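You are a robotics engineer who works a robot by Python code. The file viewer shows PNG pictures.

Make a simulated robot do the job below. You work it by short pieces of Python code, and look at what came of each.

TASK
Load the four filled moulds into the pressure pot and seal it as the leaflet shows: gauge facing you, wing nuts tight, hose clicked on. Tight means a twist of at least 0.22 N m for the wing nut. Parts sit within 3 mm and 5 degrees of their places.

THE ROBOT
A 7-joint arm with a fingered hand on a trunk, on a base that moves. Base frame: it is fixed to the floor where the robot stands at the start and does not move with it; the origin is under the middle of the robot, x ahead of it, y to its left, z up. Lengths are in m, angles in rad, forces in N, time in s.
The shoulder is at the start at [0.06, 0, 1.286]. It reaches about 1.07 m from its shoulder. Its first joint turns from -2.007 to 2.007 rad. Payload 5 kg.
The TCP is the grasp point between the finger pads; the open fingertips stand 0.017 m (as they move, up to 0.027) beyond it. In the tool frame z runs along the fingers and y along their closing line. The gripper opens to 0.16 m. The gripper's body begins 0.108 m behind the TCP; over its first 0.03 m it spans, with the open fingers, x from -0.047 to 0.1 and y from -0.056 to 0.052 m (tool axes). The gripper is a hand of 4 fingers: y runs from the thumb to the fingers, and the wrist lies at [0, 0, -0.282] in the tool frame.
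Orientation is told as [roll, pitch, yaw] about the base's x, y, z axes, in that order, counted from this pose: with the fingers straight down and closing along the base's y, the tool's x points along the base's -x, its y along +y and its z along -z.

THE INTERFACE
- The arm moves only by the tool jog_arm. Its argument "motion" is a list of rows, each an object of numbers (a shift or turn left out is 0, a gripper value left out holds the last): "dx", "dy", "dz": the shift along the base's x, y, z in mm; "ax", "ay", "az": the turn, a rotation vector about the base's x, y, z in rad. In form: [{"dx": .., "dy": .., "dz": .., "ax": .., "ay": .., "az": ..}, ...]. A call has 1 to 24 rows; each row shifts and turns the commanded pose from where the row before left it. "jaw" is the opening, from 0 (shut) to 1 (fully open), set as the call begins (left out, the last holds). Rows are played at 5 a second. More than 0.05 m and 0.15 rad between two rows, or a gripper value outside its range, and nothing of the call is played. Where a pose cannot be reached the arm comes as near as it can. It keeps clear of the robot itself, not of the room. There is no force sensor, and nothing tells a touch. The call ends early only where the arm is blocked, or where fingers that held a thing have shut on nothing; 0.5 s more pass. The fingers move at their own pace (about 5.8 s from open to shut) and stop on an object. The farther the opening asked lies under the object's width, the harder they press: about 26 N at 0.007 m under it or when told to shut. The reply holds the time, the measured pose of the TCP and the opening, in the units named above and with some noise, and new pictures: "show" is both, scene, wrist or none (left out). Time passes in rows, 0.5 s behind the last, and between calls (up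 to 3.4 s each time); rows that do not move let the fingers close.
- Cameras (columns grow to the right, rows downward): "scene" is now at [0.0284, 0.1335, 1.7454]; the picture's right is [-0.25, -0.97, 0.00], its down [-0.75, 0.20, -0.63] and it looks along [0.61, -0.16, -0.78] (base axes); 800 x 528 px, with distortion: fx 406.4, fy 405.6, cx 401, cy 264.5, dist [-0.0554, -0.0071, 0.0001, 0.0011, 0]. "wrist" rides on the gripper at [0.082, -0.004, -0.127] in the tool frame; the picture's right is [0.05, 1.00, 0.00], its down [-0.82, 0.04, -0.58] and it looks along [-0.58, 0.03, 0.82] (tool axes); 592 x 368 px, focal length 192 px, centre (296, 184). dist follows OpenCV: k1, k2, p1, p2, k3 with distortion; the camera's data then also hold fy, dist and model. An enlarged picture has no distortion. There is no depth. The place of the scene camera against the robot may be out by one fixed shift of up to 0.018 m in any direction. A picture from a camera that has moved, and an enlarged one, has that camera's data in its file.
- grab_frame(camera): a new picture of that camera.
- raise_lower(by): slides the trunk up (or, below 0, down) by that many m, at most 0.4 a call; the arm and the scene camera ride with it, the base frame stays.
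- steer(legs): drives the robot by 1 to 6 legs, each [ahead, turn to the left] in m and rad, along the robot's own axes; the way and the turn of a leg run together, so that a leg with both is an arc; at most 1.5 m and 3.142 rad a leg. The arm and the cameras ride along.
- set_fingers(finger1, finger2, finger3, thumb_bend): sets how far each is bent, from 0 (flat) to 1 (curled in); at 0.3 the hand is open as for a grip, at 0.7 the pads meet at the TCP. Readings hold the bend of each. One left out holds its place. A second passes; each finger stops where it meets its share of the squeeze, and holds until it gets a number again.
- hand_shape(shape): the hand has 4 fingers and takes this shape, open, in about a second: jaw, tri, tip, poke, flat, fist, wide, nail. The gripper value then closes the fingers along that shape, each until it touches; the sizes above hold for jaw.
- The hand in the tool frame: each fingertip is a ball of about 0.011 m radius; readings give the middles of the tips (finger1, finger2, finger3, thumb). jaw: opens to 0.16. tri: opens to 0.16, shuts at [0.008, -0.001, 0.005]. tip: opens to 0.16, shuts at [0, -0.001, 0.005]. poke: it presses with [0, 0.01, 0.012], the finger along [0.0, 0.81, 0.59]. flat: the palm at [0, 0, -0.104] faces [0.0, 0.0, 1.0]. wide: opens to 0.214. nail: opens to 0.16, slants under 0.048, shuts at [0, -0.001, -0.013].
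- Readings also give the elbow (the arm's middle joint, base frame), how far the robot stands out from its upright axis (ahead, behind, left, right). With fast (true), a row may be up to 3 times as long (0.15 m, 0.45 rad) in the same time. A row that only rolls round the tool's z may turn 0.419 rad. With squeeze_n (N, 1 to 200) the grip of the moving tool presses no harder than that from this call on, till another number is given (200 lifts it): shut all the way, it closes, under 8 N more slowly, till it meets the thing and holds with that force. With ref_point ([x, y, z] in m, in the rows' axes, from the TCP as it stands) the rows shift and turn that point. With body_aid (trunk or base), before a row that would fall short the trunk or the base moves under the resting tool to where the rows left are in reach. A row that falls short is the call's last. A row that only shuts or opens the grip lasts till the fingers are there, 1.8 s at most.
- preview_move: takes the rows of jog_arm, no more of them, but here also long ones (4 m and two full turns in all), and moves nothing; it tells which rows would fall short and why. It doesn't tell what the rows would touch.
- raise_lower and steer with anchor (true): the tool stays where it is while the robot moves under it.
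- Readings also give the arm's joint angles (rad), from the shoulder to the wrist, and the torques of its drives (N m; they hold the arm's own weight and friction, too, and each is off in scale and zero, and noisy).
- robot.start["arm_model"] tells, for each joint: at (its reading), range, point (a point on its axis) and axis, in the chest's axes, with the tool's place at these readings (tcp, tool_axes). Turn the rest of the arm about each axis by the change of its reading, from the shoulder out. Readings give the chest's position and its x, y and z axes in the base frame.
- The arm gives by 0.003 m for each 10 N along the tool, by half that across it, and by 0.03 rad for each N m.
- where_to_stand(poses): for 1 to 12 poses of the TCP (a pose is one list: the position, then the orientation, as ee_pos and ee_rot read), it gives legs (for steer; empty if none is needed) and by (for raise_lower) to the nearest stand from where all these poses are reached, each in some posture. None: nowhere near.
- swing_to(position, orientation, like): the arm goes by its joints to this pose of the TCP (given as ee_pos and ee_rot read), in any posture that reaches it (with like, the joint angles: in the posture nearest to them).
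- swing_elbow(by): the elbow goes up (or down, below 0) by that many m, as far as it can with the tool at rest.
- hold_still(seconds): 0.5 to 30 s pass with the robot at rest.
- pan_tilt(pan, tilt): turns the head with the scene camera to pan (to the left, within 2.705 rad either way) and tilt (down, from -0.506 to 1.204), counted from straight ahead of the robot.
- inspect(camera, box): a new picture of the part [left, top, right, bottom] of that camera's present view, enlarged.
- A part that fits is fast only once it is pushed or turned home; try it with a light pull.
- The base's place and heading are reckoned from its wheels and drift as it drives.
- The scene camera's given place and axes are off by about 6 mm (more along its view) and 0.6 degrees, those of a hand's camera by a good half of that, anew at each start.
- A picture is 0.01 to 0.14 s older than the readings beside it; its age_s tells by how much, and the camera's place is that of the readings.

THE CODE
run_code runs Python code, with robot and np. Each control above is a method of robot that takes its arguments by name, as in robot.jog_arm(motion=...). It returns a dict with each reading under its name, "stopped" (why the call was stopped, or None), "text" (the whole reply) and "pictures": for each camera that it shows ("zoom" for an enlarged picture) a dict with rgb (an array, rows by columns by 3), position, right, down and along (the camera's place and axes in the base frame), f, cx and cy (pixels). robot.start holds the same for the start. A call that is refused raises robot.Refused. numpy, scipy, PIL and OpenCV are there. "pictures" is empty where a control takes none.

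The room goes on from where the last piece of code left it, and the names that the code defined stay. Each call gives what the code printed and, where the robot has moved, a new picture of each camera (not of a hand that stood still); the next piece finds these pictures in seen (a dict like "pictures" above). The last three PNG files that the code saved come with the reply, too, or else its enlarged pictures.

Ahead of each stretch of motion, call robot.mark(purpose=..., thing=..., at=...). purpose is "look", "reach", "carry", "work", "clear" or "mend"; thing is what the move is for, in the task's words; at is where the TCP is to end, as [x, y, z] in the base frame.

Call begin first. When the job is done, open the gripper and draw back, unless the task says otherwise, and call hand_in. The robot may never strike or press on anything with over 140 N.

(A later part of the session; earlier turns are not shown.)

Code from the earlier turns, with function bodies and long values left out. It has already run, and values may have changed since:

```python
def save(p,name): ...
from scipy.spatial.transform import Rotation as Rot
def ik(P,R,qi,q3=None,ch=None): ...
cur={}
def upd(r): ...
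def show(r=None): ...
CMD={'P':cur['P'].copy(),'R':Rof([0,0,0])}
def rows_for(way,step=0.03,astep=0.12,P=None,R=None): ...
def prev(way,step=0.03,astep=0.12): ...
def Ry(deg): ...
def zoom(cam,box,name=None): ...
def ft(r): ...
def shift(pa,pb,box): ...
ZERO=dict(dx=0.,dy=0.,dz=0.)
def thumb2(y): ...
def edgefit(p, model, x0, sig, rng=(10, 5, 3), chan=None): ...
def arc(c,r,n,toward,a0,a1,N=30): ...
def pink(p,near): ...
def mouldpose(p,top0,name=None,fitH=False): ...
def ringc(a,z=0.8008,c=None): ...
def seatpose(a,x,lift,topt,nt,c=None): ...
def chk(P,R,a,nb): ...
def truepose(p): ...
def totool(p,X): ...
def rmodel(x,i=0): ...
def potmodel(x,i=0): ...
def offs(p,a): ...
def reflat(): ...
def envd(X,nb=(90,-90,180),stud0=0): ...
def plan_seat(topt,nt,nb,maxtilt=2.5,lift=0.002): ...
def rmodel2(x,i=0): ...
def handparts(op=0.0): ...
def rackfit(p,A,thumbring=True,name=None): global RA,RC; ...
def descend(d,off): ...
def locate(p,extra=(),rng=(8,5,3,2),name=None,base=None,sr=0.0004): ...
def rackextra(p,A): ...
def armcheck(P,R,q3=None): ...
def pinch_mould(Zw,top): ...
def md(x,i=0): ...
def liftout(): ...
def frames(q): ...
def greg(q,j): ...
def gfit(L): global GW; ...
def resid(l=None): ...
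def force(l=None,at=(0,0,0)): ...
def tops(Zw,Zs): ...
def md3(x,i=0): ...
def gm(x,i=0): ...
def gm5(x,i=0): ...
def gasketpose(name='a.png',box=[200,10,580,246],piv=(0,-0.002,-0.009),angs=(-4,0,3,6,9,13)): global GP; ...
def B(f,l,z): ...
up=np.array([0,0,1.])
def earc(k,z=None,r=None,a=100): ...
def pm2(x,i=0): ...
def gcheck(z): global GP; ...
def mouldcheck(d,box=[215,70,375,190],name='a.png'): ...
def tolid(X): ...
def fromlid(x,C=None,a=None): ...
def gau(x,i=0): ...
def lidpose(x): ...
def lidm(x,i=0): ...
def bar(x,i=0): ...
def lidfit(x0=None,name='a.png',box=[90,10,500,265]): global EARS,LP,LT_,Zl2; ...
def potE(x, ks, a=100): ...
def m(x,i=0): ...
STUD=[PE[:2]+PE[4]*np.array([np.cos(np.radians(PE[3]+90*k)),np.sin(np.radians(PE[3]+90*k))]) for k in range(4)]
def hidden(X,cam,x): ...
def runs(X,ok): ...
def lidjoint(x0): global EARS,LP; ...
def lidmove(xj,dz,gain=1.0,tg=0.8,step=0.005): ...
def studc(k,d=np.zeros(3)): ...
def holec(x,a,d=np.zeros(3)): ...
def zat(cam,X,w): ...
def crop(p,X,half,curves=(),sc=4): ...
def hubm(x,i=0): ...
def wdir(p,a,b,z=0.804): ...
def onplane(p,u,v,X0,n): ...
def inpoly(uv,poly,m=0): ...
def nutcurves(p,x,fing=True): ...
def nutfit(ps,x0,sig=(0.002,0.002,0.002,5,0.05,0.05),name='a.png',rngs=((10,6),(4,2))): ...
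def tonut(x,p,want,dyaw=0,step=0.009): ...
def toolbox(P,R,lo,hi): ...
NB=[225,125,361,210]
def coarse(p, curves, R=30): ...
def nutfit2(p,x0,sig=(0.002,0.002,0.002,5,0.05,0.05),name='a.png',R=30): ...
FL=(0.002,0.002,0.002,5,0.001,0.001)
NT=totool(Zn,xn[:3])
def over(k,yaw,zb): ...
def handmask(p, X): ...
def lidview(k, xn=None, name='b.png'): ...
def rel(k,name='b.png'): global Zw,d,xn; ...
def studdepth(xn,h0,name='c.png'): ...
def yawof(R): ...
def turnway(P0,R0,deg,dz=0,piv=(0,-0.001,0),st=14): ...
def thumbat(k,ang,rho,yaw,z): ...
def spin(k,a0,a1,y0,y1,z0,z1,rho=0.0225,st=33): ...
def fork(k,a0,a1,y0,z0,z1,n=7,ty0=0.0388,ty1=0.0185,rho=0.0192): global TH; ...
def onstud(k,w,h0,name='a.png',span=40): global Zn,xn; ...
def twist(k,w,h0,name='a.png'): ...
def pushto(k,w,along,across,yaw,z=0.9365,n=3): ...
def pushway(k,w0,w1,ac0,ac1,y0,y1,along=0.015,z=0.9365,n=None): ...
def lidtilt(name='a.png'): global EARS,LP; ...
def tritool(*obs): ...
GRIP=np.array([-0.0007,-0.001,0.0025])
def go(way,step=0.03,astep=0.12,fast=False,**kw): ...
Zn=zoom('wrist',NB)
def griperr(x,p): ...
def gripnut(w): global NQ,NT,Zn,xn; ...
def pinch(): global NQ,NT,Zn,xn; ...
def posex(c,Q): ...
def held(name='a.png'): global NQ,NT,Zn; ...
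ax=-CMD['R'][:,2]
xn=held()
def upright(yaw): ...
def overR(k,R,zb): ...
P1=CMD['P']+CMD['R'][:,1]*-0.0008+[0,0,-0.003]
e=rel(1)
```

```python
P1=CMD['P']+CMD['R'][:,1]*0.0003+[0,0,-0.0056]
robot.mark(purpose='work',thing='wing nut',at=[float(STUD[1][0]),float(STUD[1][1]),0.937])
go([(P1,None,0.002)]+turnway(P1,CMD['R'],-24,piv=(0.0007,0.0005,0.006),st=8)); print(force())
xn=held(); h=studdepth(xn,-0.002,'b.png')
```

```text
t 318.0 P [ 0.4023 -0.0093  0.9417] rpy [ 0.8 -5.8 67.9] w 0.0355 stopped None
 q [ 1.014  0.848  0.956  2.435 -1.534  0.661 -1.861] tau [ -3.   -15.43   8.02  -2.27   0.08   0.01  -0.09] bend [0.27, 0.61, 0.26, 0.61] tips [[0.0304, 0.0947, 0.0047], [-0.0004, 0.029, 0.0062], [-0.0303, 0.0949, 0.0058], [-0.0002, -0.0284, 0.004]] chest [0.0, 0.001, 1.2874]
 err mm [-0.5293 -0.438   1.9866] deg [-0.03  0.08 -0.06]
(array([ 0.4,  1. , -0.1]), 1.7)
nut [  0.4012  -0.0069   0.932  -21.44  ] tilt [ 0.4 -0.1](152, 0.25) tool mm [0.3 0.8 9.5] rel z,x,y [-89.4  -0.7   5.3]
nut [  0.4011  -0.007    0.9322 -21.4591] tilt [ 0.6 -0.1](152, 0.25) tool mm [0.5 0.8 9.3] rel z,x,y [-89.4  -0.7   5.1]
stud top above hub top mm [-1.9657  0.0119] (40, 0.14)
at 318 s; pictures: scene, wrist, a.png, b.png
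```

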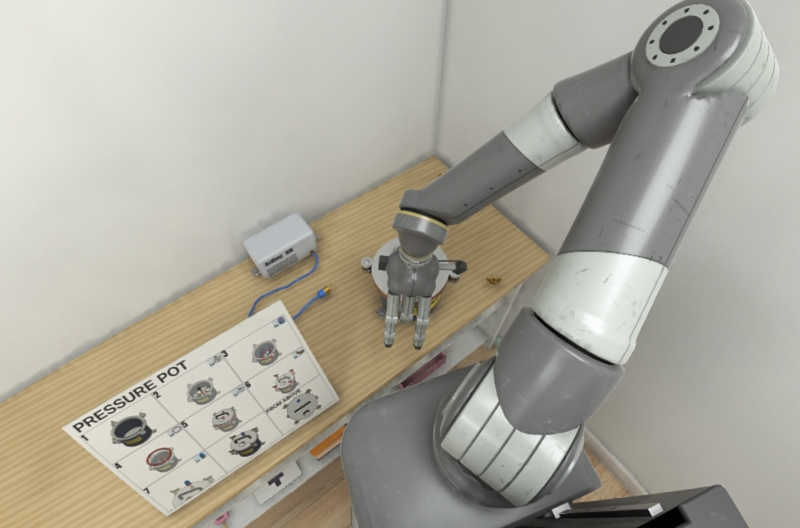

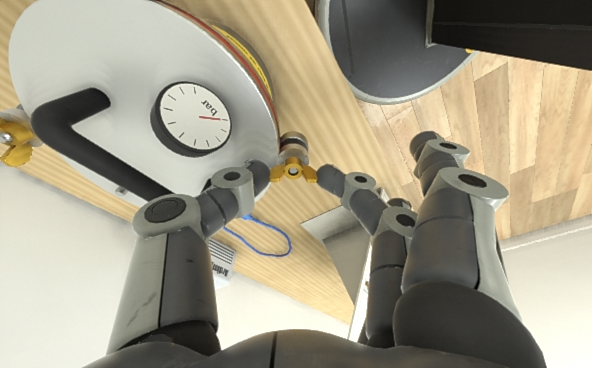

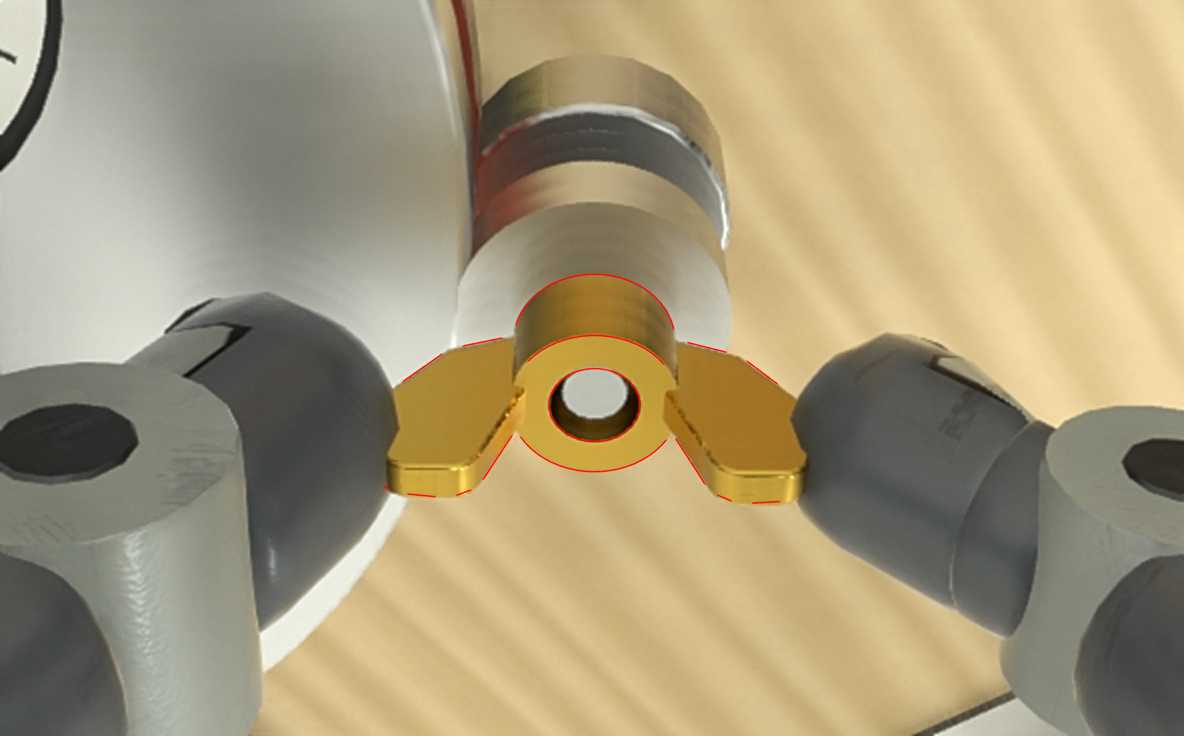

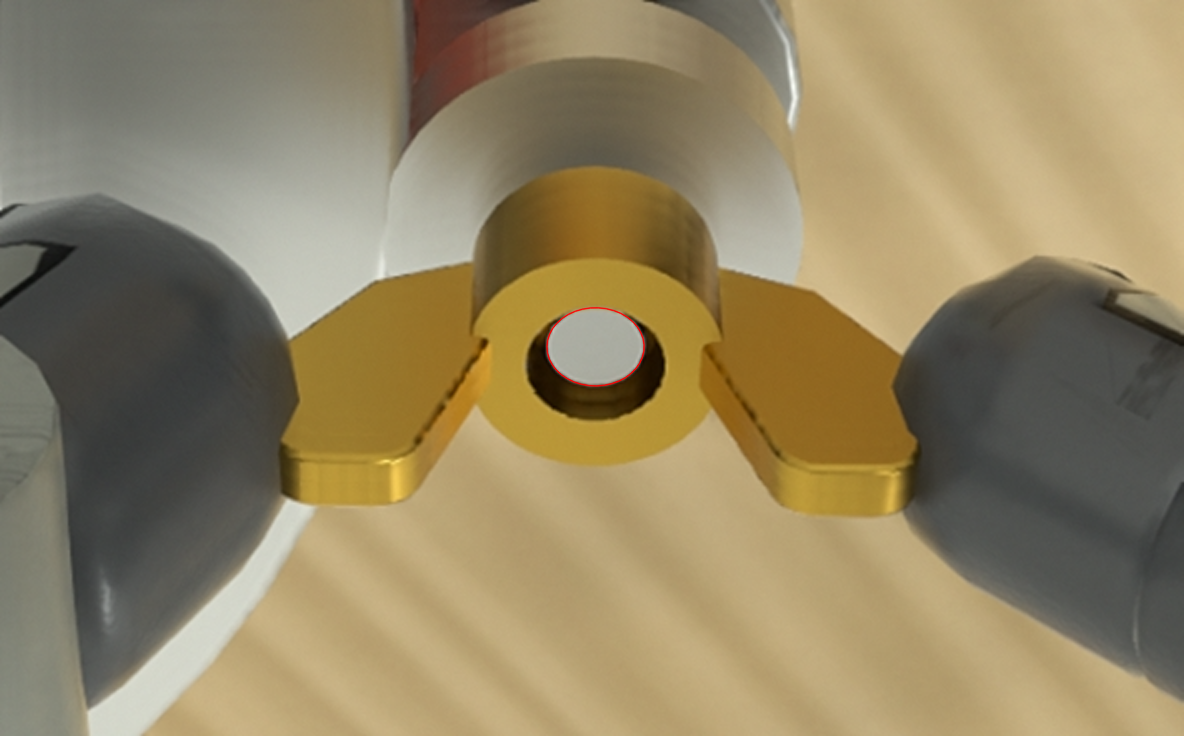

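```python
def entry(k,w,yaw,z,n0=3):
    # open in place, then bring the thumb round behind the wing it held
    a=thumbat(k,w,0.0388,yaw,z); W=[(CMD['P']+(a[0]-CMD['P'])*i/n0,Rot.from_rotvec(Rot.from_matrix(a[1]@CMD['R'].T).as_rotvec()*i/n0).as_matrix()@CMD['R'],0.05,0.15) for i in range(1,n0+1)]
    return W+[thumbat(k,w+22,0.036,yaw,z),thumbat(k,w+47,0.027,yaw,z),thumbat(k,w+50,0.0195,yaw,z)]
w=-21.4
W=entry(1,w,68,0.9395)+spin(1,w+50,w+50-630,68,75,0.9395,0.9378,rho=0.0192,st=35)
print(len(W)); go(W,jaw=0.052/0.16,squeeze_n=200); print(force(at=(0,-0.039,0.004)))
xn=onstud(1,w+10-630,0.0002); h=studdepth(xn,0.0002,None); print('T',1.5-xn[3],(h*1000+2.04)*288)
```

```text
24
t 320.9 P [ 0.3526 -0.0083  0.9418] rpy [ 0.2  0.3 69.7] w 0.0528 stopped None
 q [ 0.92   0.771  0.916  2.557 -1.667  0.689 -1.658] tau [ -4.   -12.06   7.95  -0.57   0.43  -0.52  -0.25] bend [0.02, 0.57, 0.02, 0.56] tips [[0.0294, 0.1252, -0.0152], [-0.0004, 0.0374, 0.0069], [-0.0302, 0.1227, -0.0136], [0.0, -0.0385, 0.004]] chest [0.0012, 0.0003, 1.2876]
 err mm [ -2.4965 -26.8713   4.    ] deg [-0.26  0.32 -5.27]
(array([ 1.3, -2.7,  2.7]), 3.0)
nut [   0.4043   -0.0104    0.9305 -621.2652] tilt [-0.  0.](22, 0.24) tool mm [-14.3 -52.7  11.5] rel z,x,y [28.9 -0.3 -0.3]
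nut [   0.4047   -0.0099    0.9299 -621.5884] tilt [0.1 0.9](19, 0.38) tool mm [-14.9 -52.8  12. ] rel z,x,y [28.6  0.6 -0.1]
stud top above hub top mm [-0.2107 -0.0168] (2, 0.06)
T 622.765221425479 526.8519054719217
at 321 s; pictures: scene, wrist, a.png
```

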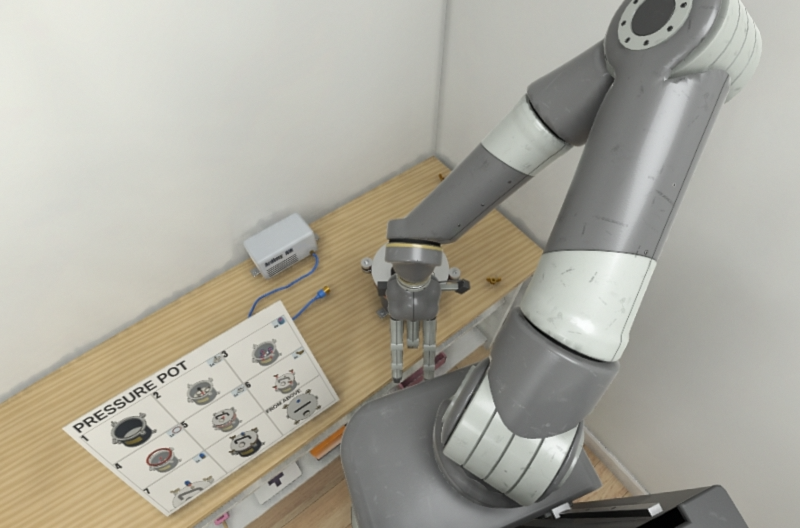

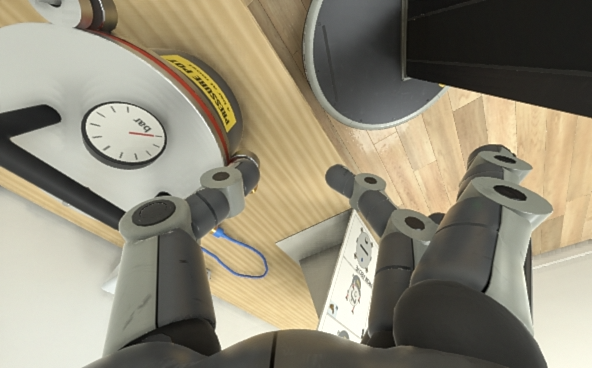

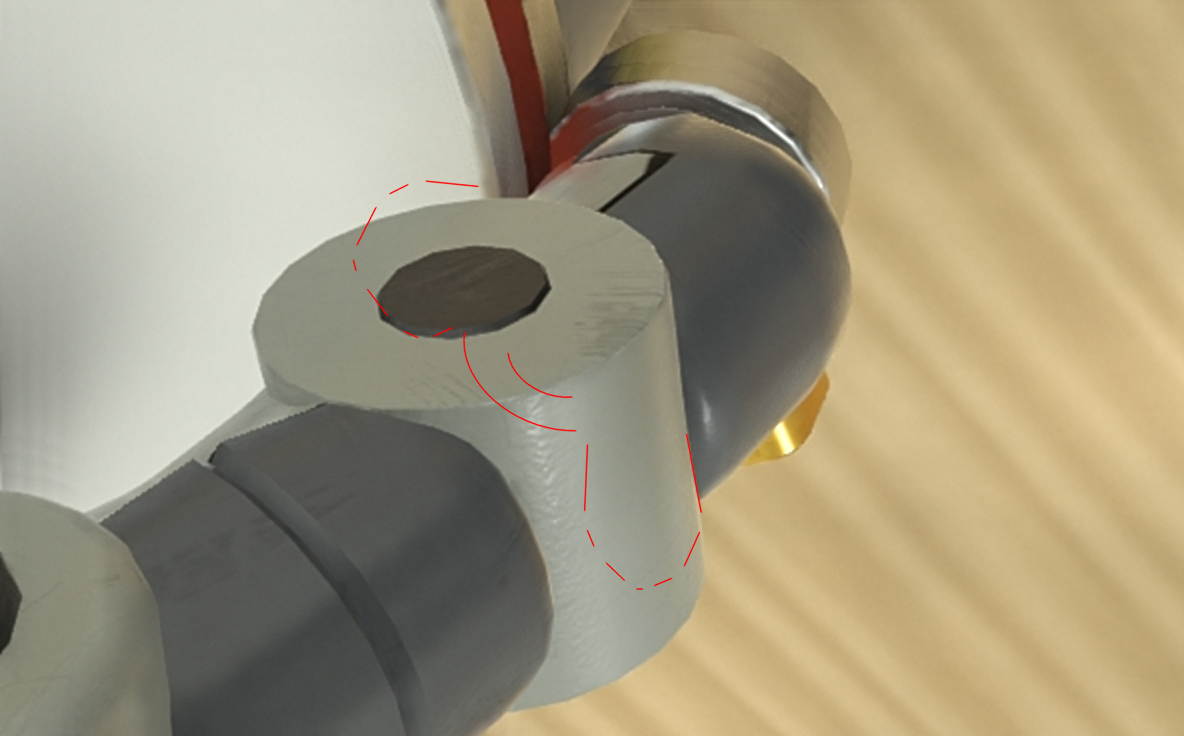

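```python
print(cur['text'])
for i,wp in enumerate(W): print(i+1,((wp[0]-cur['P'])*1000).round(1),round(yawof(wp[1]),1))
```

```text
clock: 320.9
ee_pos: [0.3526, -0.0083, 0.9418]
ee_rot: [0.004, 0.006, 1.217]
gripper_width: 0.0528
shape: tip
bend: [0.02, 0.57, 0.02, 0.56]
fingertips: [[0.0294, 0.1252, -0.0152], [-0.0004, 0.0374, 0.0069], [-0.0302, 0.1227, -0.0136], [0.0, -0.0385, 0.004]]
joint angles: [0.92, 0.771, 0.916, 2.557, -1.667, 0.689, -1.658]
joint torques: [-4.0, -12.06, 7.95, -0.57, 0.43, -0.52, -0.25]
elbow: [0.2593, -0.2093, 1.5481]
out of reach, approached as far as the arm can: row 12 (row 12: joint 4 at its end (1 is at the shoulder); short by 0.012 m and 0.0 rad)
joints allow a turn about the tool's z of: [5.411, -1.222]
trunk travel left (down, up): [-0.896, 0.094]
robot x, y, heading: [0.0011, 0.0026, -0.001]
stands out: [0.44, 0.302, 0.345, 0.345]
chest position: [0.0012, 0.0003, 1.2876]
chest axes: [[1.0, -0.0003, -0.0002], [0.0003, 1.0, 0.0002], [0.0002, -0.0002, 1.0]]
head pan, tilt: [-0.353, 1.0]
1 [49.9 -0.3 -2.2] 68.0
2 [49.6  0.  -2.2] 68.0
3 [49.3  0.3 -2.3] 68.0
4 [49.2 14.9 -2.3] 68.0
5 [37.5 26.2 -2.3] 68.0
6 [30.3 23.8 -2.3] 68.0
7 [32.2 12.1 -2.4] 68.4
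8 [27.4  1.3 -2.5] 68.8
9 [17.4 -4.9 -2.6] 69.2
10 [ 5.8 -4.4 -2.7] 69.6
11 [-3.3  2.7 -2.8] 69.9
12 [-6.6 13.5 -2.9] 70.3
13 [-2.9 24.2 -3. ] 70.7
14 [ 6.3 30.7 -3.1] 71.1
15 [17.8 30.7 -3.1] 71.5
16 [27.3 24.  -3.2] 71.9
17 [31.4 13.  -3.3] 72.3
18 [28.5  1.5 -3.4] 72.7
19 [19.7 -6.3 -3.5] 73.1
20 [ 8.2 -7.8 -3.6] 73.4
21 [-2.  -2.5 -3.7] 73.8
22 [-7.2  7.7 -3.8] 74.2
23 [-5.4 18.8 -3.9] 74.6
24 [ 2.5 26.9 -4. ] 75.0
at 321 s; pictures: none, as the robot has not moved
```

```python
r=robot.preview_move(motion=[ZERO]); print(r['text']); print([k for k in r if k!='text'])
print(cur['P']+np.array(cur['fingertips'])@cur['R'].T)
for dz in (0,0.085):
    for j in (11,21):
        q,e=ik(W[j][0]-[0,0,dz],W[j][1],cur['q']); print(dz,q.round(3),e)
```

```text
every row is in reach
fingertips at the last pose, as now bent (base frame): [[0.224, 0.009, 0.956], [0.317, 0.007, 0.933], [0.246, 0.065, 0.954], [0.386, -0.018, 0.936]]
['stopped', 'every row is in reach', 'fingertips at the last pose, as now bent (base frame)', 'pictures']
[[ 0.2251  0.0076  0.9577]
 [ 0.3176  0.005   0.935 ]
 [ 0.248   0.0626  0.9557]
 [ 0.3887 -0.0217  0.9376]]
0 [ 0.881  0.774  0.917  2.566 -1.669  0.687 -1.622] 0.013777368763734758
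0 [ 0.903  0.78   0.917  2.566 -1.676  0.691 -1.708] 0.01504637044918998
0.085 [ 1.005  1.27   0.916  2.496 -2.231  1.105 -1.591] 9.856171603905181e-14
0.085 [ 1.028  1.276  0.916  2.496 -2.238  1.112 -1.681] 2.650517158692353e-13
at 321 s; pictures: scene, wrist
```

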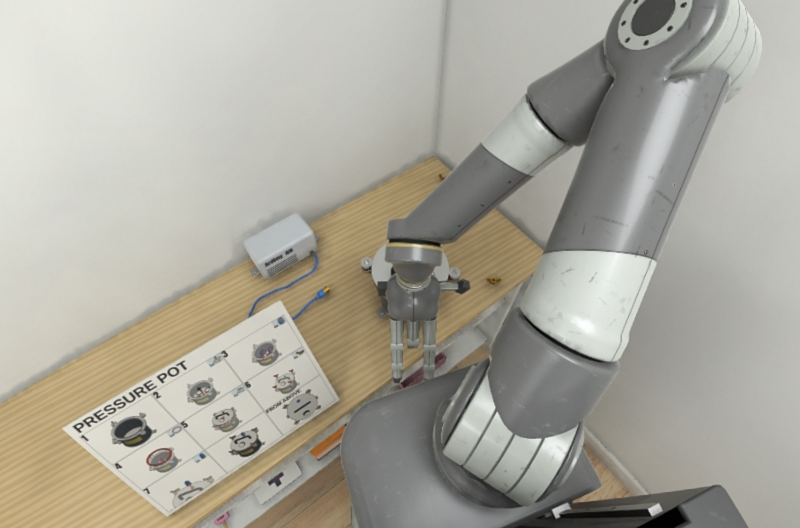

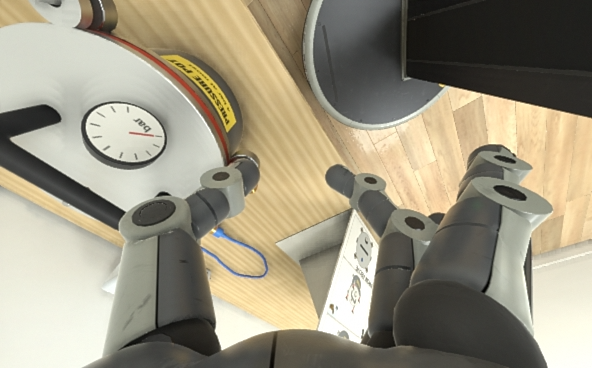

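```python
def sync(R=None):
    r=robot.preview_move(motion=[ZERO]); T=np.array(r['fingertips at the last pose, as now bent (base frame)']); R=cur['R'] if R is None else R
    CMD['R']=R.copy(); CMD['P']=(T-np.array(cur['fingertips'])@R.T).mean(0); print('CMD',CMD['P'])
_go=go
def go(way,step=0.03,astep=0.12,fast=False,**kw):
    rows,P,R=rows_for(way,step,astep)
    for i in range(0,len(rows),24):
        k=dict(kw if i==0 else {})
        if fast and max(np.linalg.norm([r['ax'],r['ay'],r['az']]) for r in rows[i:i+24])>0.149: k['fast']=True
        r=robot.jog_arm(motion=rows[i:i+24],**k); upd(r)
        if r['stopped'] or 'out of reach' in r['text']:
            print('STOPPED',r['text']); CMD['P']=cur['P'].copy(); CMD['R']=cur['R'].copy(); raise RuntimeError('stopped')
    CMD['P'],CMD['R']=P,R
    show(); print(' err mm',(cur['P']-P)*1000,'deg',np.degrees(Rot.from_matrix(cur['R']@R.T).as_rotvec()).round(2)); return r
def pre(way): 
    t=robot.preview_move(motion=rows_for(way)[0][:24])['text']; print(t.split('\n')[0]); return t.startswith('every row')
sync(Ry(69.9))
W=[thumbat(1,a,0.0192,y,0.9385) for a,y in((-148,62),(-152,54),(-162,46),(-180,38),(-208,30))]+spin(1,-208,-208-19*35,30,30,0.9385,0.937,rho=0.0192,st=35)
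if pre(W):
    go(W); print(force(at=(0,-0.039,0.004)))
    Zn=zat('wrist',[*STUD[1],0.93],120); save(Zn,'a.png'); Zs=zat('scene',[*STUD[1],0.93],80); save(Zs,'b.png')
```

```text
CMD [ 0.3511 -0.0057  0.9403]
every row is in reach
t 326.5 P [0.3674 0.0166 0.9371] rpy [-0.1  0.2 29.7] w 0.0546 stopped None
 q [ 0.874  0.841  0.953  2.517 -1.702  0.764 -0.92 ] tau [ -3.33 -13.62   8.68  -0.25   0.38  -0.91  -0.22] bend [0.02, 0.57, 0.02, 0.56] tips [[0.0294, 0.1252, -0.0152], [-0.0004, 0.0374, 0.0069], [-0.0302, 0.1227, -0.0136], [0.0005, -0.0428, 0.0053]] chest [0.0013, 0.0002, 1.2873]
 err mm [2.142 0.043 0.1  ] deg [-0.14  0.12 -0.32]
(array([ 0.9, -3.4,  2. ]), 2.7)
at 326 s; pictures: scene, wrist, a.png, b.png
```

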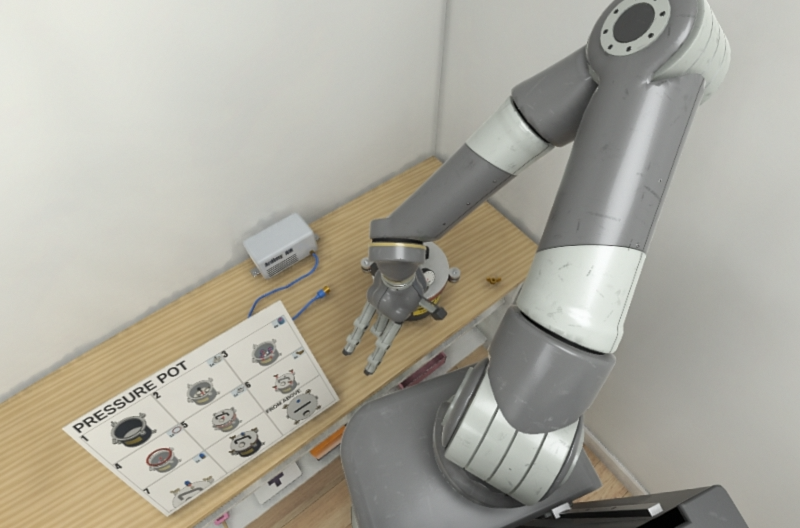

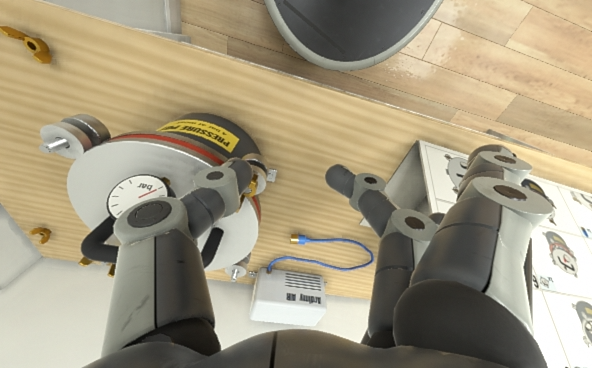

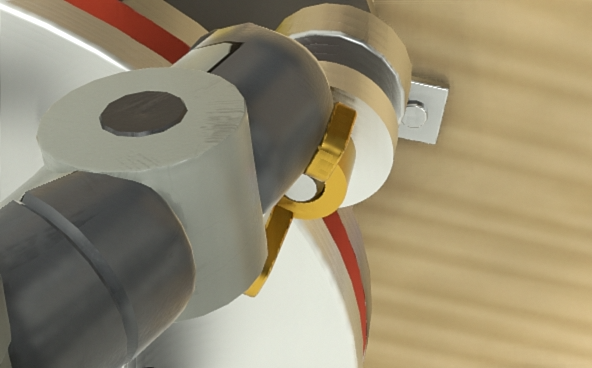

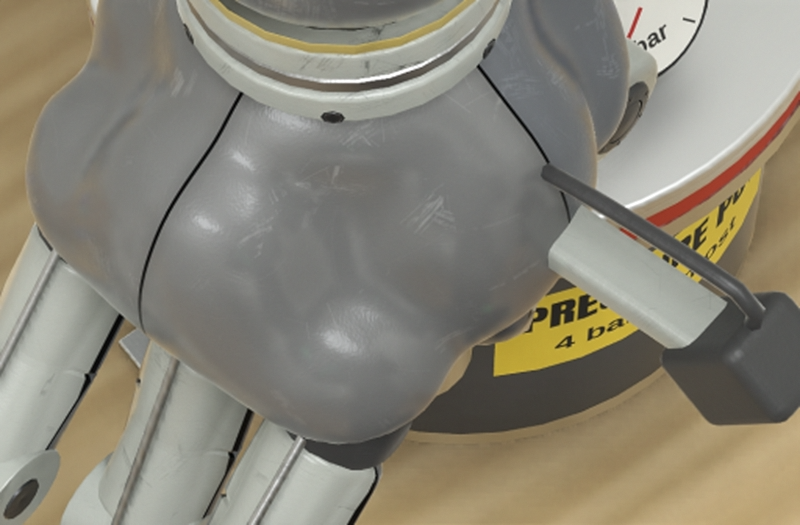

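```python
xn=onstud(1,-897,0.001,None); h=studdepth(xn,0.001,'b.png'); print('T',1.5-xn[3],(h*1000+2.04)*288)
W=spin(1,-873,-1400,30,36,0.937,0.9358,rho=0.0192,st=35)
if h<0.0014 and pre(W):
    go(W); tw=twist(1,-1440,0.0029); h=studdepth(xn,0.0027,'c.png'); print('T',1.5-xn[3],(h*1000+2.04)*288)
```

```text
nut [   0.4016   -0.0076    0.9297 -899.283 ] tilt [ 0. -0.](63, 0.22) tool mm [-18.5 -38.4   7.8] rel z,x,y [151.    0.1  -0.1]
nut [   0.4006   -0.0078    0.931  -899.2631] tilt [-0.4  0.2](67, 0.23) tool mm [-17.5 -38.1   6.4] rel z,x,y [151.   -0.1   0.2]
stud top above hub top mm [0.9497 0.0003] (32, 0.27)
T 900.7829625818122 861.0461853786647
every row is in reach
t 330.2 P [0.392  0.0365 0.935 ] rpy [ 0.5  0.1 36. ] w 0.0489 stopped None
 q [ 0.815  0.88   0.967  2.436 -1.646  0.801 -1.077] tau [ -3.01 -16.32   7.48  -2.69  -0.35   0.19   0.  ] bend [0.02, 0.57, 0.02, 0.58] tips [[0.0294, 0.1252, -0.0152], [-0.0004, 0.0374, 0.0069], [-0.0302, 0.1227, -0.0136], [0.0006, -0.0338, 0.0028]] chest [-0.0002, -0.0002, 1.2869]
 err mm [-1.6673  1.0968 -0.8   ] deg [0.34 0.32 0.04]
nut [    0.4002    -0.0082     0.9256 -1456.1705] tilt [ 0. -0.](127, 0.39) tool mm [ 19.1 -41.9   8.3] rel z,x,y [-52.3  -0.4   0. ]
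wing -16.2 thumb along 5.0 across 19.5 z 5.6 F [-1.5  2.3  2. ] 2.9 Fn 1.8 twist 0.013
nut [    0.4       -0.0081     0.926  -1456.1342] tilt [-0.  0.](131, 0.47) tool mm [ 19.2 -41.8   7.9] rel z,x,y [-52.2  -0.4   0.1]
stud top above hub top mm [2.9608 0.0252] (39, 0.33)
T 1457.6705224216485 1440.2428369767001
at 331 s; pictures: scene, wrist, b.png, a.png, c.png
```

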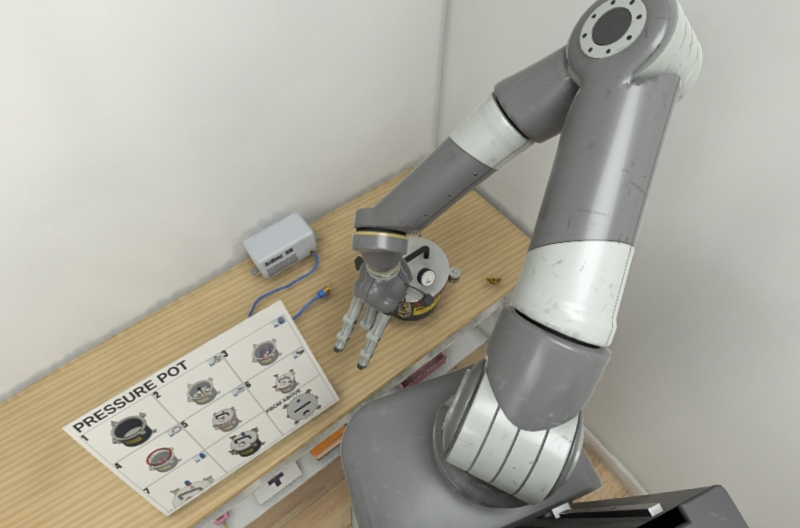

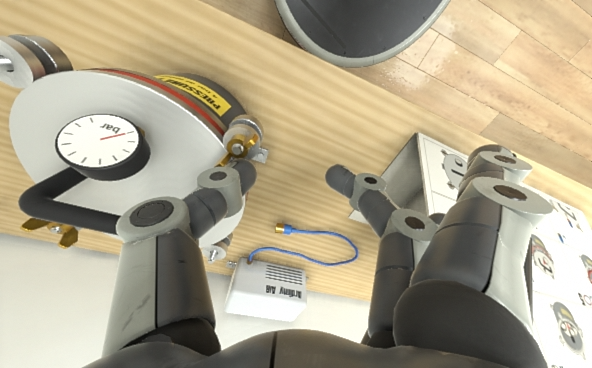

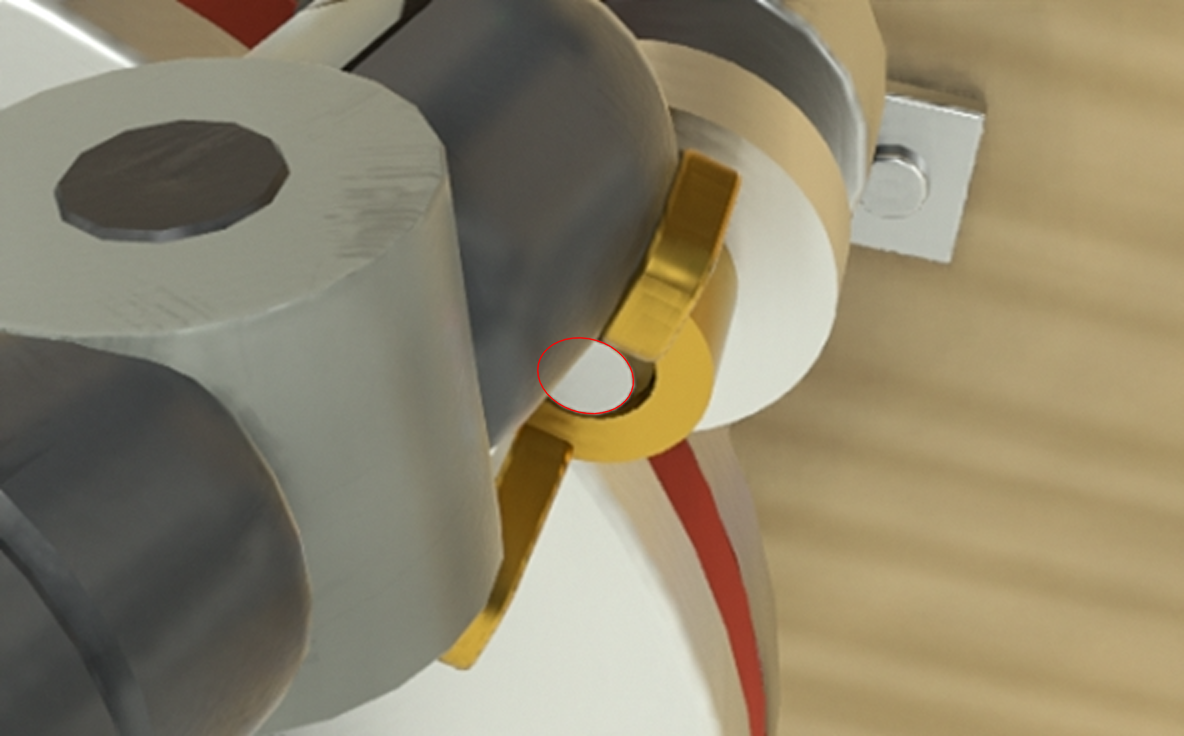

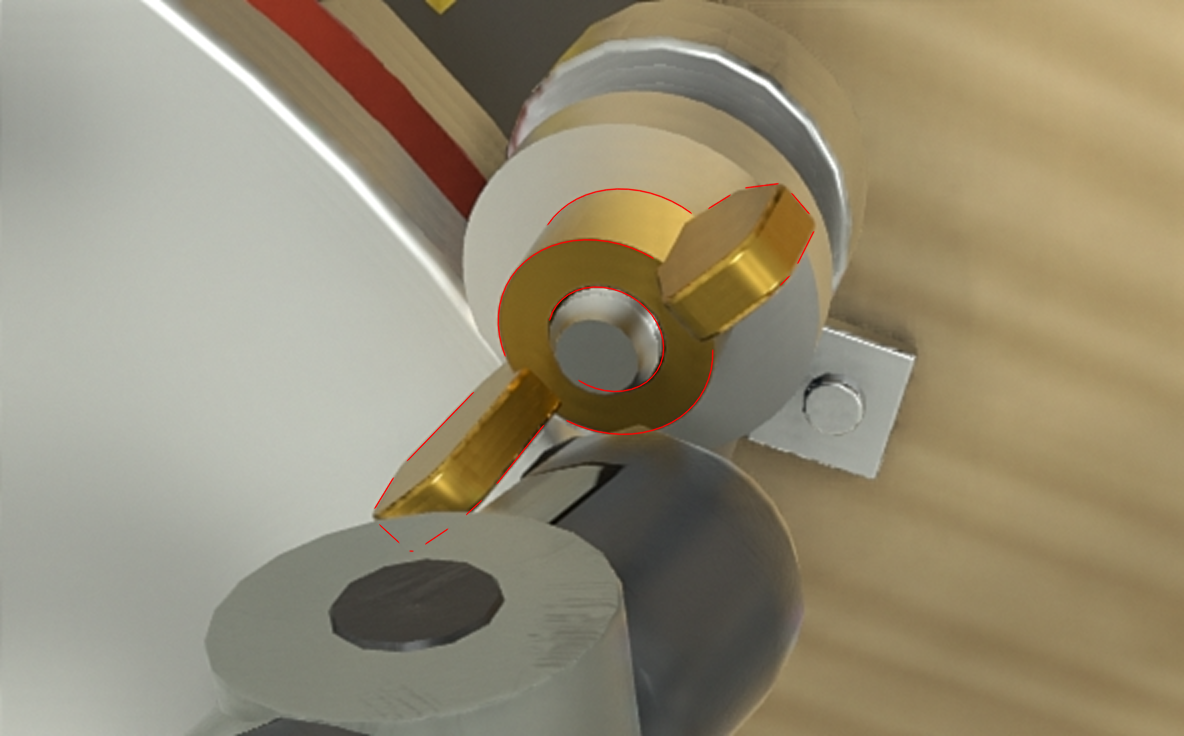

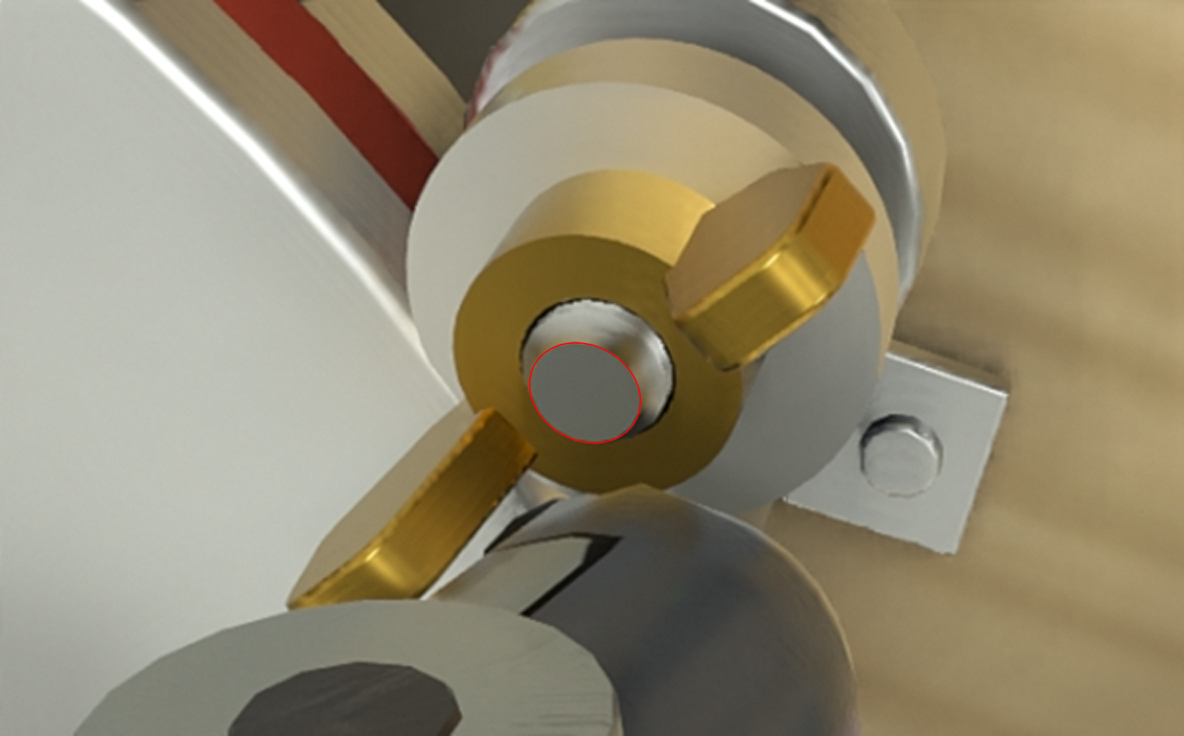

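```python
W=pushway(1,-2,-75,0.0128,0.007,36,55,along=0.0148,n=5)+pushway(1,-75,-130,0.007,0.0025,55,40,along=0.0155,n=5)
if pre(W):
    go(W); tw=twist(1,-125,0.0033); print('T',1441.5-xn[3]); Zl=zoom('wrist',[40,90,300,252],'b.png')
```

```text
every row is in reach
t 333.4 P [0.3808 0.0104 0.9372] rpy [-0.1 -0.5 41.8] w 0.0577 stopped None
 q [ 0.904  0.846  0.963  2.492 -1.684  0.764 -1.185] tau [ -1.   -10.95   1.46  10.79   3.72   3.95   0.85] bend [0.02, 0.57, 0.02, 0.55] tips [[0.0294, 0.1252, -0.0152], [-0.0004, 0.0374, 0.0069], [-0.0302, 0.1227, -0.0136], [-0.0002, -0.046, 0.0052]] chest [0.0027, 0.0006, 1.2876]
 err mm [12.023   2.4863  0.7   ] deg [ 0.29 -0.43  1.83]
nut [   0.4018   -0.0082    0.9269 -100.5692] tilt [ 0.  -0.6](130, 0.42) tool mm [ -4.6 -28.   10.4] rel z,x,y [-142.2   -0.4   -0. ]
wing -100.6 thumb along 14.5 across 11.5 z 5.1 F [20.9  5.9  1.4] 4.5 Fn 19.5 twist 0.301
T 1542.0691747481521
at 333 s; pictures: scene, wrist, a.png, b.png
```

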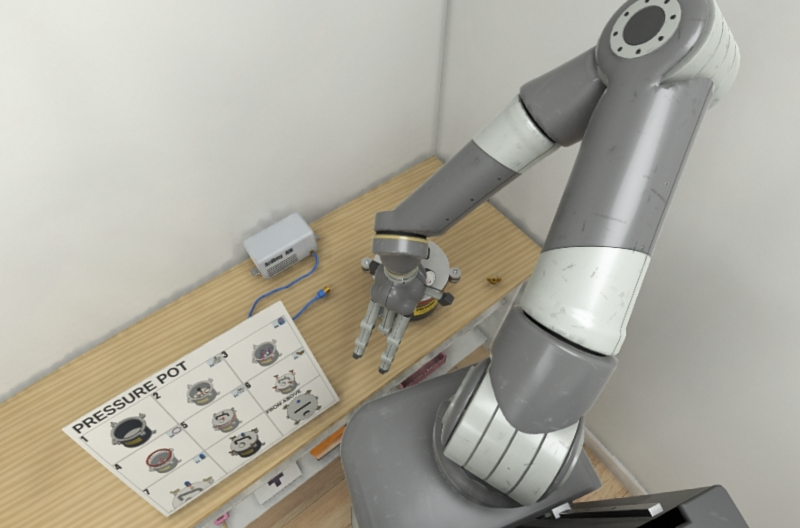

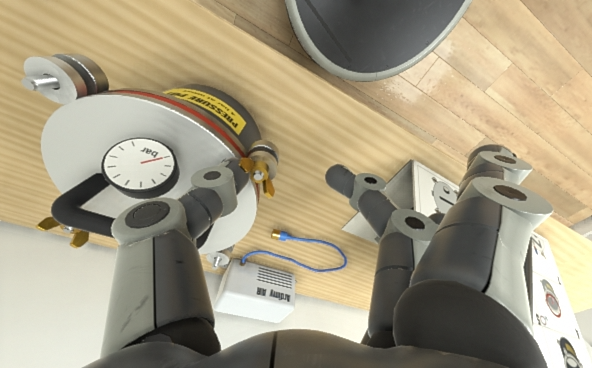

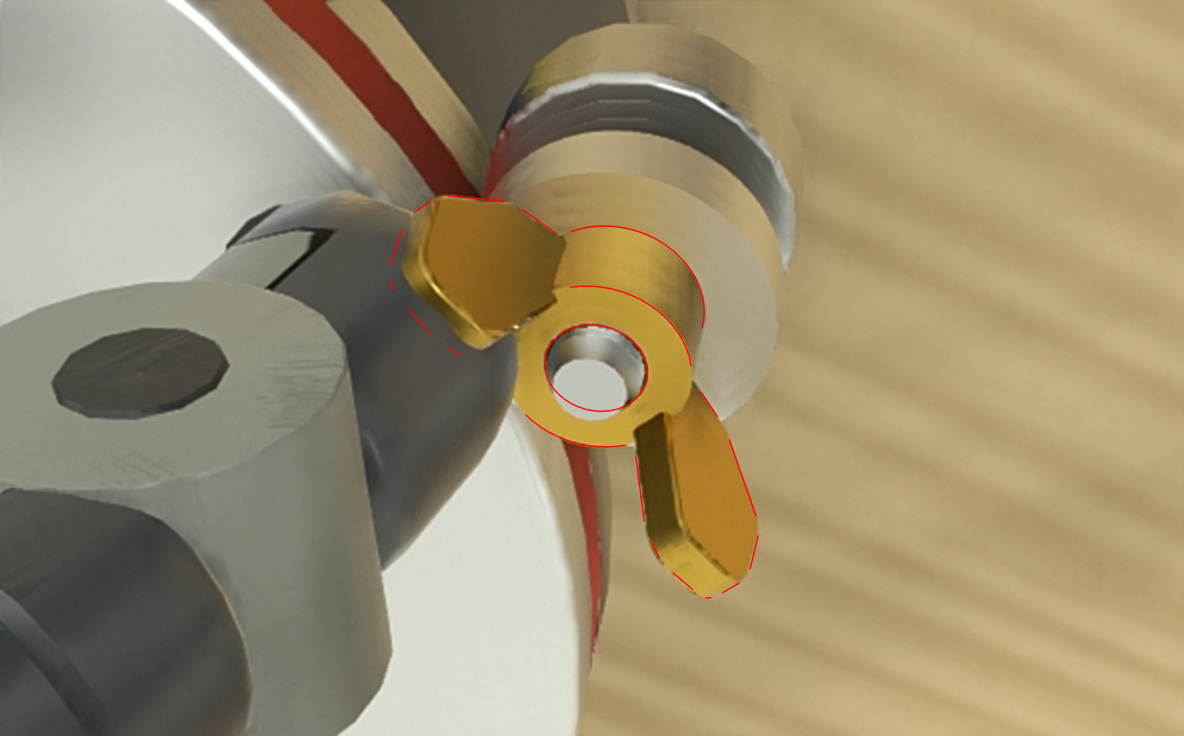

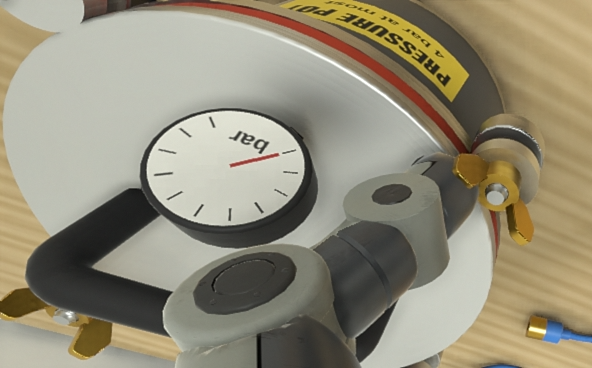

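```python
h=studdepth(xn,0.0033,None)
W=pushway(1,-100.6,-128,-0.0054,-0.0105,40,28,along=0.0158,n=3)
if pre(W):
    go(W); tw=twist(1,-125,0.0034); print('T',1441.5-xn[3]); h=studdepth(xn,0.0034,None)
```

```text
nut [   0.4019   -0.0081    0.9267 -100.3533] tilt [ 0.4 -1. ](132, 0.32) tool mm [ -4.7 -28.1  10.5] rel z,x,y [-142.    -0.4   -0.5]
stud top above hub top mm [ 3.2862 -0.0581] (40, 0.12)
every row is in reach
t 334.6 P [0.3822 0.0157 0.9354] rpy [-0.3 -0.7 29.9] w 0.0594 stopped None
 q [ 0.881  0.852  0.969  2.496 -1.712  0.777 -0.934] tau [-5.79 -4.4   5.01 19.65  6.9   1.19  1.05] bend [0.02, 0.57, 0.02, 0.54] tips [[0.0294, 0.1252, -0.0152], [-0.0004, 0.0374, 0.0069], [-0.0302, 0.1227, -0.0136], [-0.0001, -0.0464, 0.0044]] chest [0.003, -0.0007, 1.2869]
 err mm [16.6518 -4.2441 -1.1   ] deg [ 0.06 -0.82  1.85]
nut [   0.4023   -0.0074    0.9272 -118.9497] tilt [-0.  -0.8](127, 0.45) tool mm [ -5.7 -29.1  10.1] rel z,x,y [-148.7    0.1   -0.1]
wing -118.9 thumb along 13.9 across 11.8 z 5.8 F [ 33.  -10.7   1.2] 2.0 Fn 34.1 twist 0.486
T 1560.4497034778183
nut [   0.4023   -0.0074    0.9272 -118.9698] tilt [-0. -1.](126, 0.45) tool mm [ -5.7 -29.1  10.1] rel z,x,y [-148.7    0.    -0.2]
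stud top above hub top mm [ 3.3411 -0.0161] (40, 0.09)
at 335 s; pictures: scene, wrist, a.png
```

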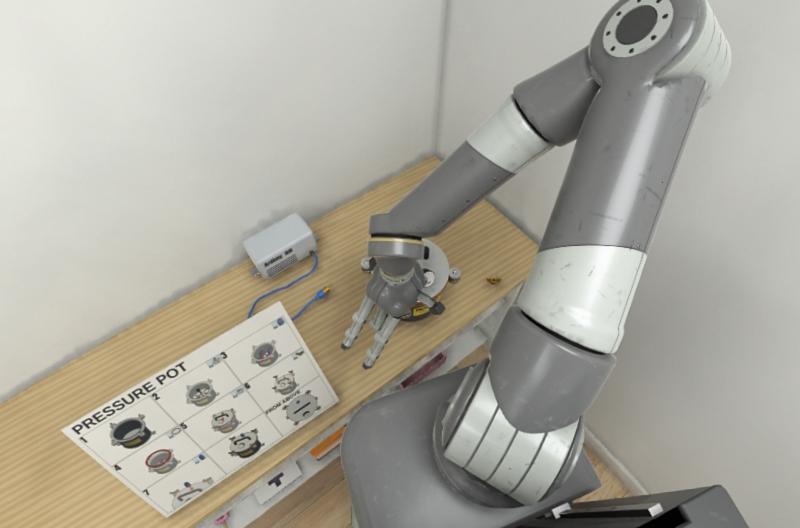

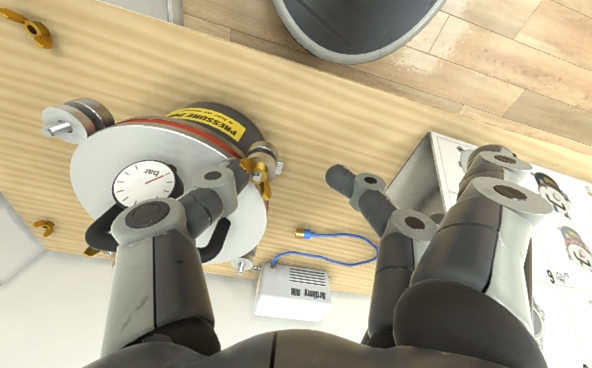

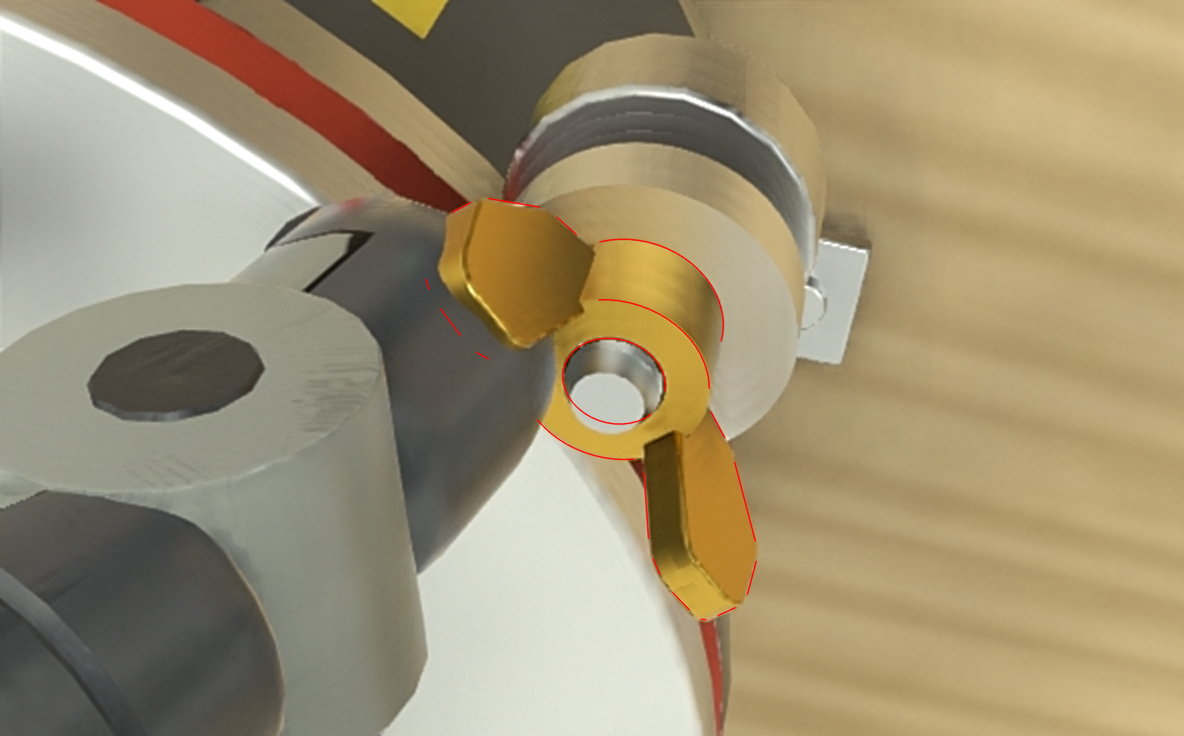

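```python
def leave(k,w,ac0,yaw):
    W=pushway(k,w,w,ac0,0.0165,yaw,yaw,along=0.0145,n=3); P,R=W[-1][:2]
    return W+[(P+[0,0,0.026],R,0.013)]
robot.mark(purpose='clear',thing='wing nut',at=[0.39,0.0,1.0])
go(leave(1,-119,-0.0125,28))
xn=onstud(1,-119,0.0033,None)
N=np.array([0.4540,-0.2798,0.7915]); R3=Ry(-202); G=N+[0,0,0.0055]-R3@GRIP
robot.mark(purpose='reach',thing='wing nut',at=[float(v) for v in G])
W=[(np.array([0.395,-0.015,1.005]),Ry(15),0.025,0.25),(np.array([0.43,-0.09,1.02]),Ry(-60),0.03,0.25),(np.array([0.45,-0.19,1.015]),Ry(-140),0.03,0.25),(np.array([0.455,-0.27,0.97]),Ry(-195),0.03,0.25),(G+[0,0,0.06],R3,0.035),(G+[0,0,0.017],None,0.022)]
print(len(rows_for(W)[0])); prev(W)
go(W,fast=True)
Zn=zoom('wrist',NB); xn=nutfit2(Zn,[*N,68,0,0],FL,R=40); Zs=zoom('scene',[340,222,482,316],'b.png')
```

```text
t 336.7 P [0.3911 0.0058 0.9606] rpy [ 0.3  0.2 28. ] w 0.0458 stopped None
 q [ 0.956  0.815  1.04   2.463 -1.552  0.815 -1.091] tau [ -2.3  -13.85   8.79  -2.71   0.09  -0.03  -0.15] bend [0.02, 0.57, 0.02, 0.6] tips [[0.0294, 0.1252, -0.0152], [-0.0004, 0.0374, 0.0069], [-0.0302, 0.1227, -0.0136], [0.0001, -0.0288, 0.0021]] chest [0.0009, -0.0002, 1.2873]
 err mm [ 0.1487  0.5512 -1.9   ] deg [ 0.15  0.34 -0.04]
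nut [   0.401    -0.0081    0.9258 -118.6887] tilt [-0. -0.](154, 0.31) tool mm [ -4.5 -18.3  35.1] rel z,x,y [-146.7   -0.2   -0.4]
24
every row is in reach
fingertips at the last pose, as now bent (base frame): [[0.435, -0.408, 0.832], [0.44, -0.315, 0.809], [0.38, -0.384, 0.83], [0.467, -0.249, 0.812]]
t 342.1 P [ 0.4549 -0.2813  0.8165] rpy [  0.3   0.1 157.9] w 0.0514 stopped None
 q [ 0.876  1.021  0.297  1.894 -0.935  0.408  1.934] tau [ -3.35 -24.82   4.55  -3.97   0.    -0.12  -0.09] bend [0.02, 0.57, 0.02, 0.57] tips [[0.0294, 0.1252, -0.0152], [-0.0004, 0.0374, 0.0069], [-0.0302, 0.1227, -0.0136], [-0.0001, -0.0377, 0.0042]] chest [0.0005, -0.0004, 1.2875]
 err mm [ 0.6256 -0.3106  0.    ] deg [-0.36  0.02 -0.09]
nut [ 0.452  -0.2811  0.7909 67.984 ] tilt [0. 0.](178, 0.28) tool mm [-2.1 -1.7 25.1] rel z,x,y [-90.1  -0.3  -0.2]
at 342 s; pictures: scene, wrist, a.png, b.png
```

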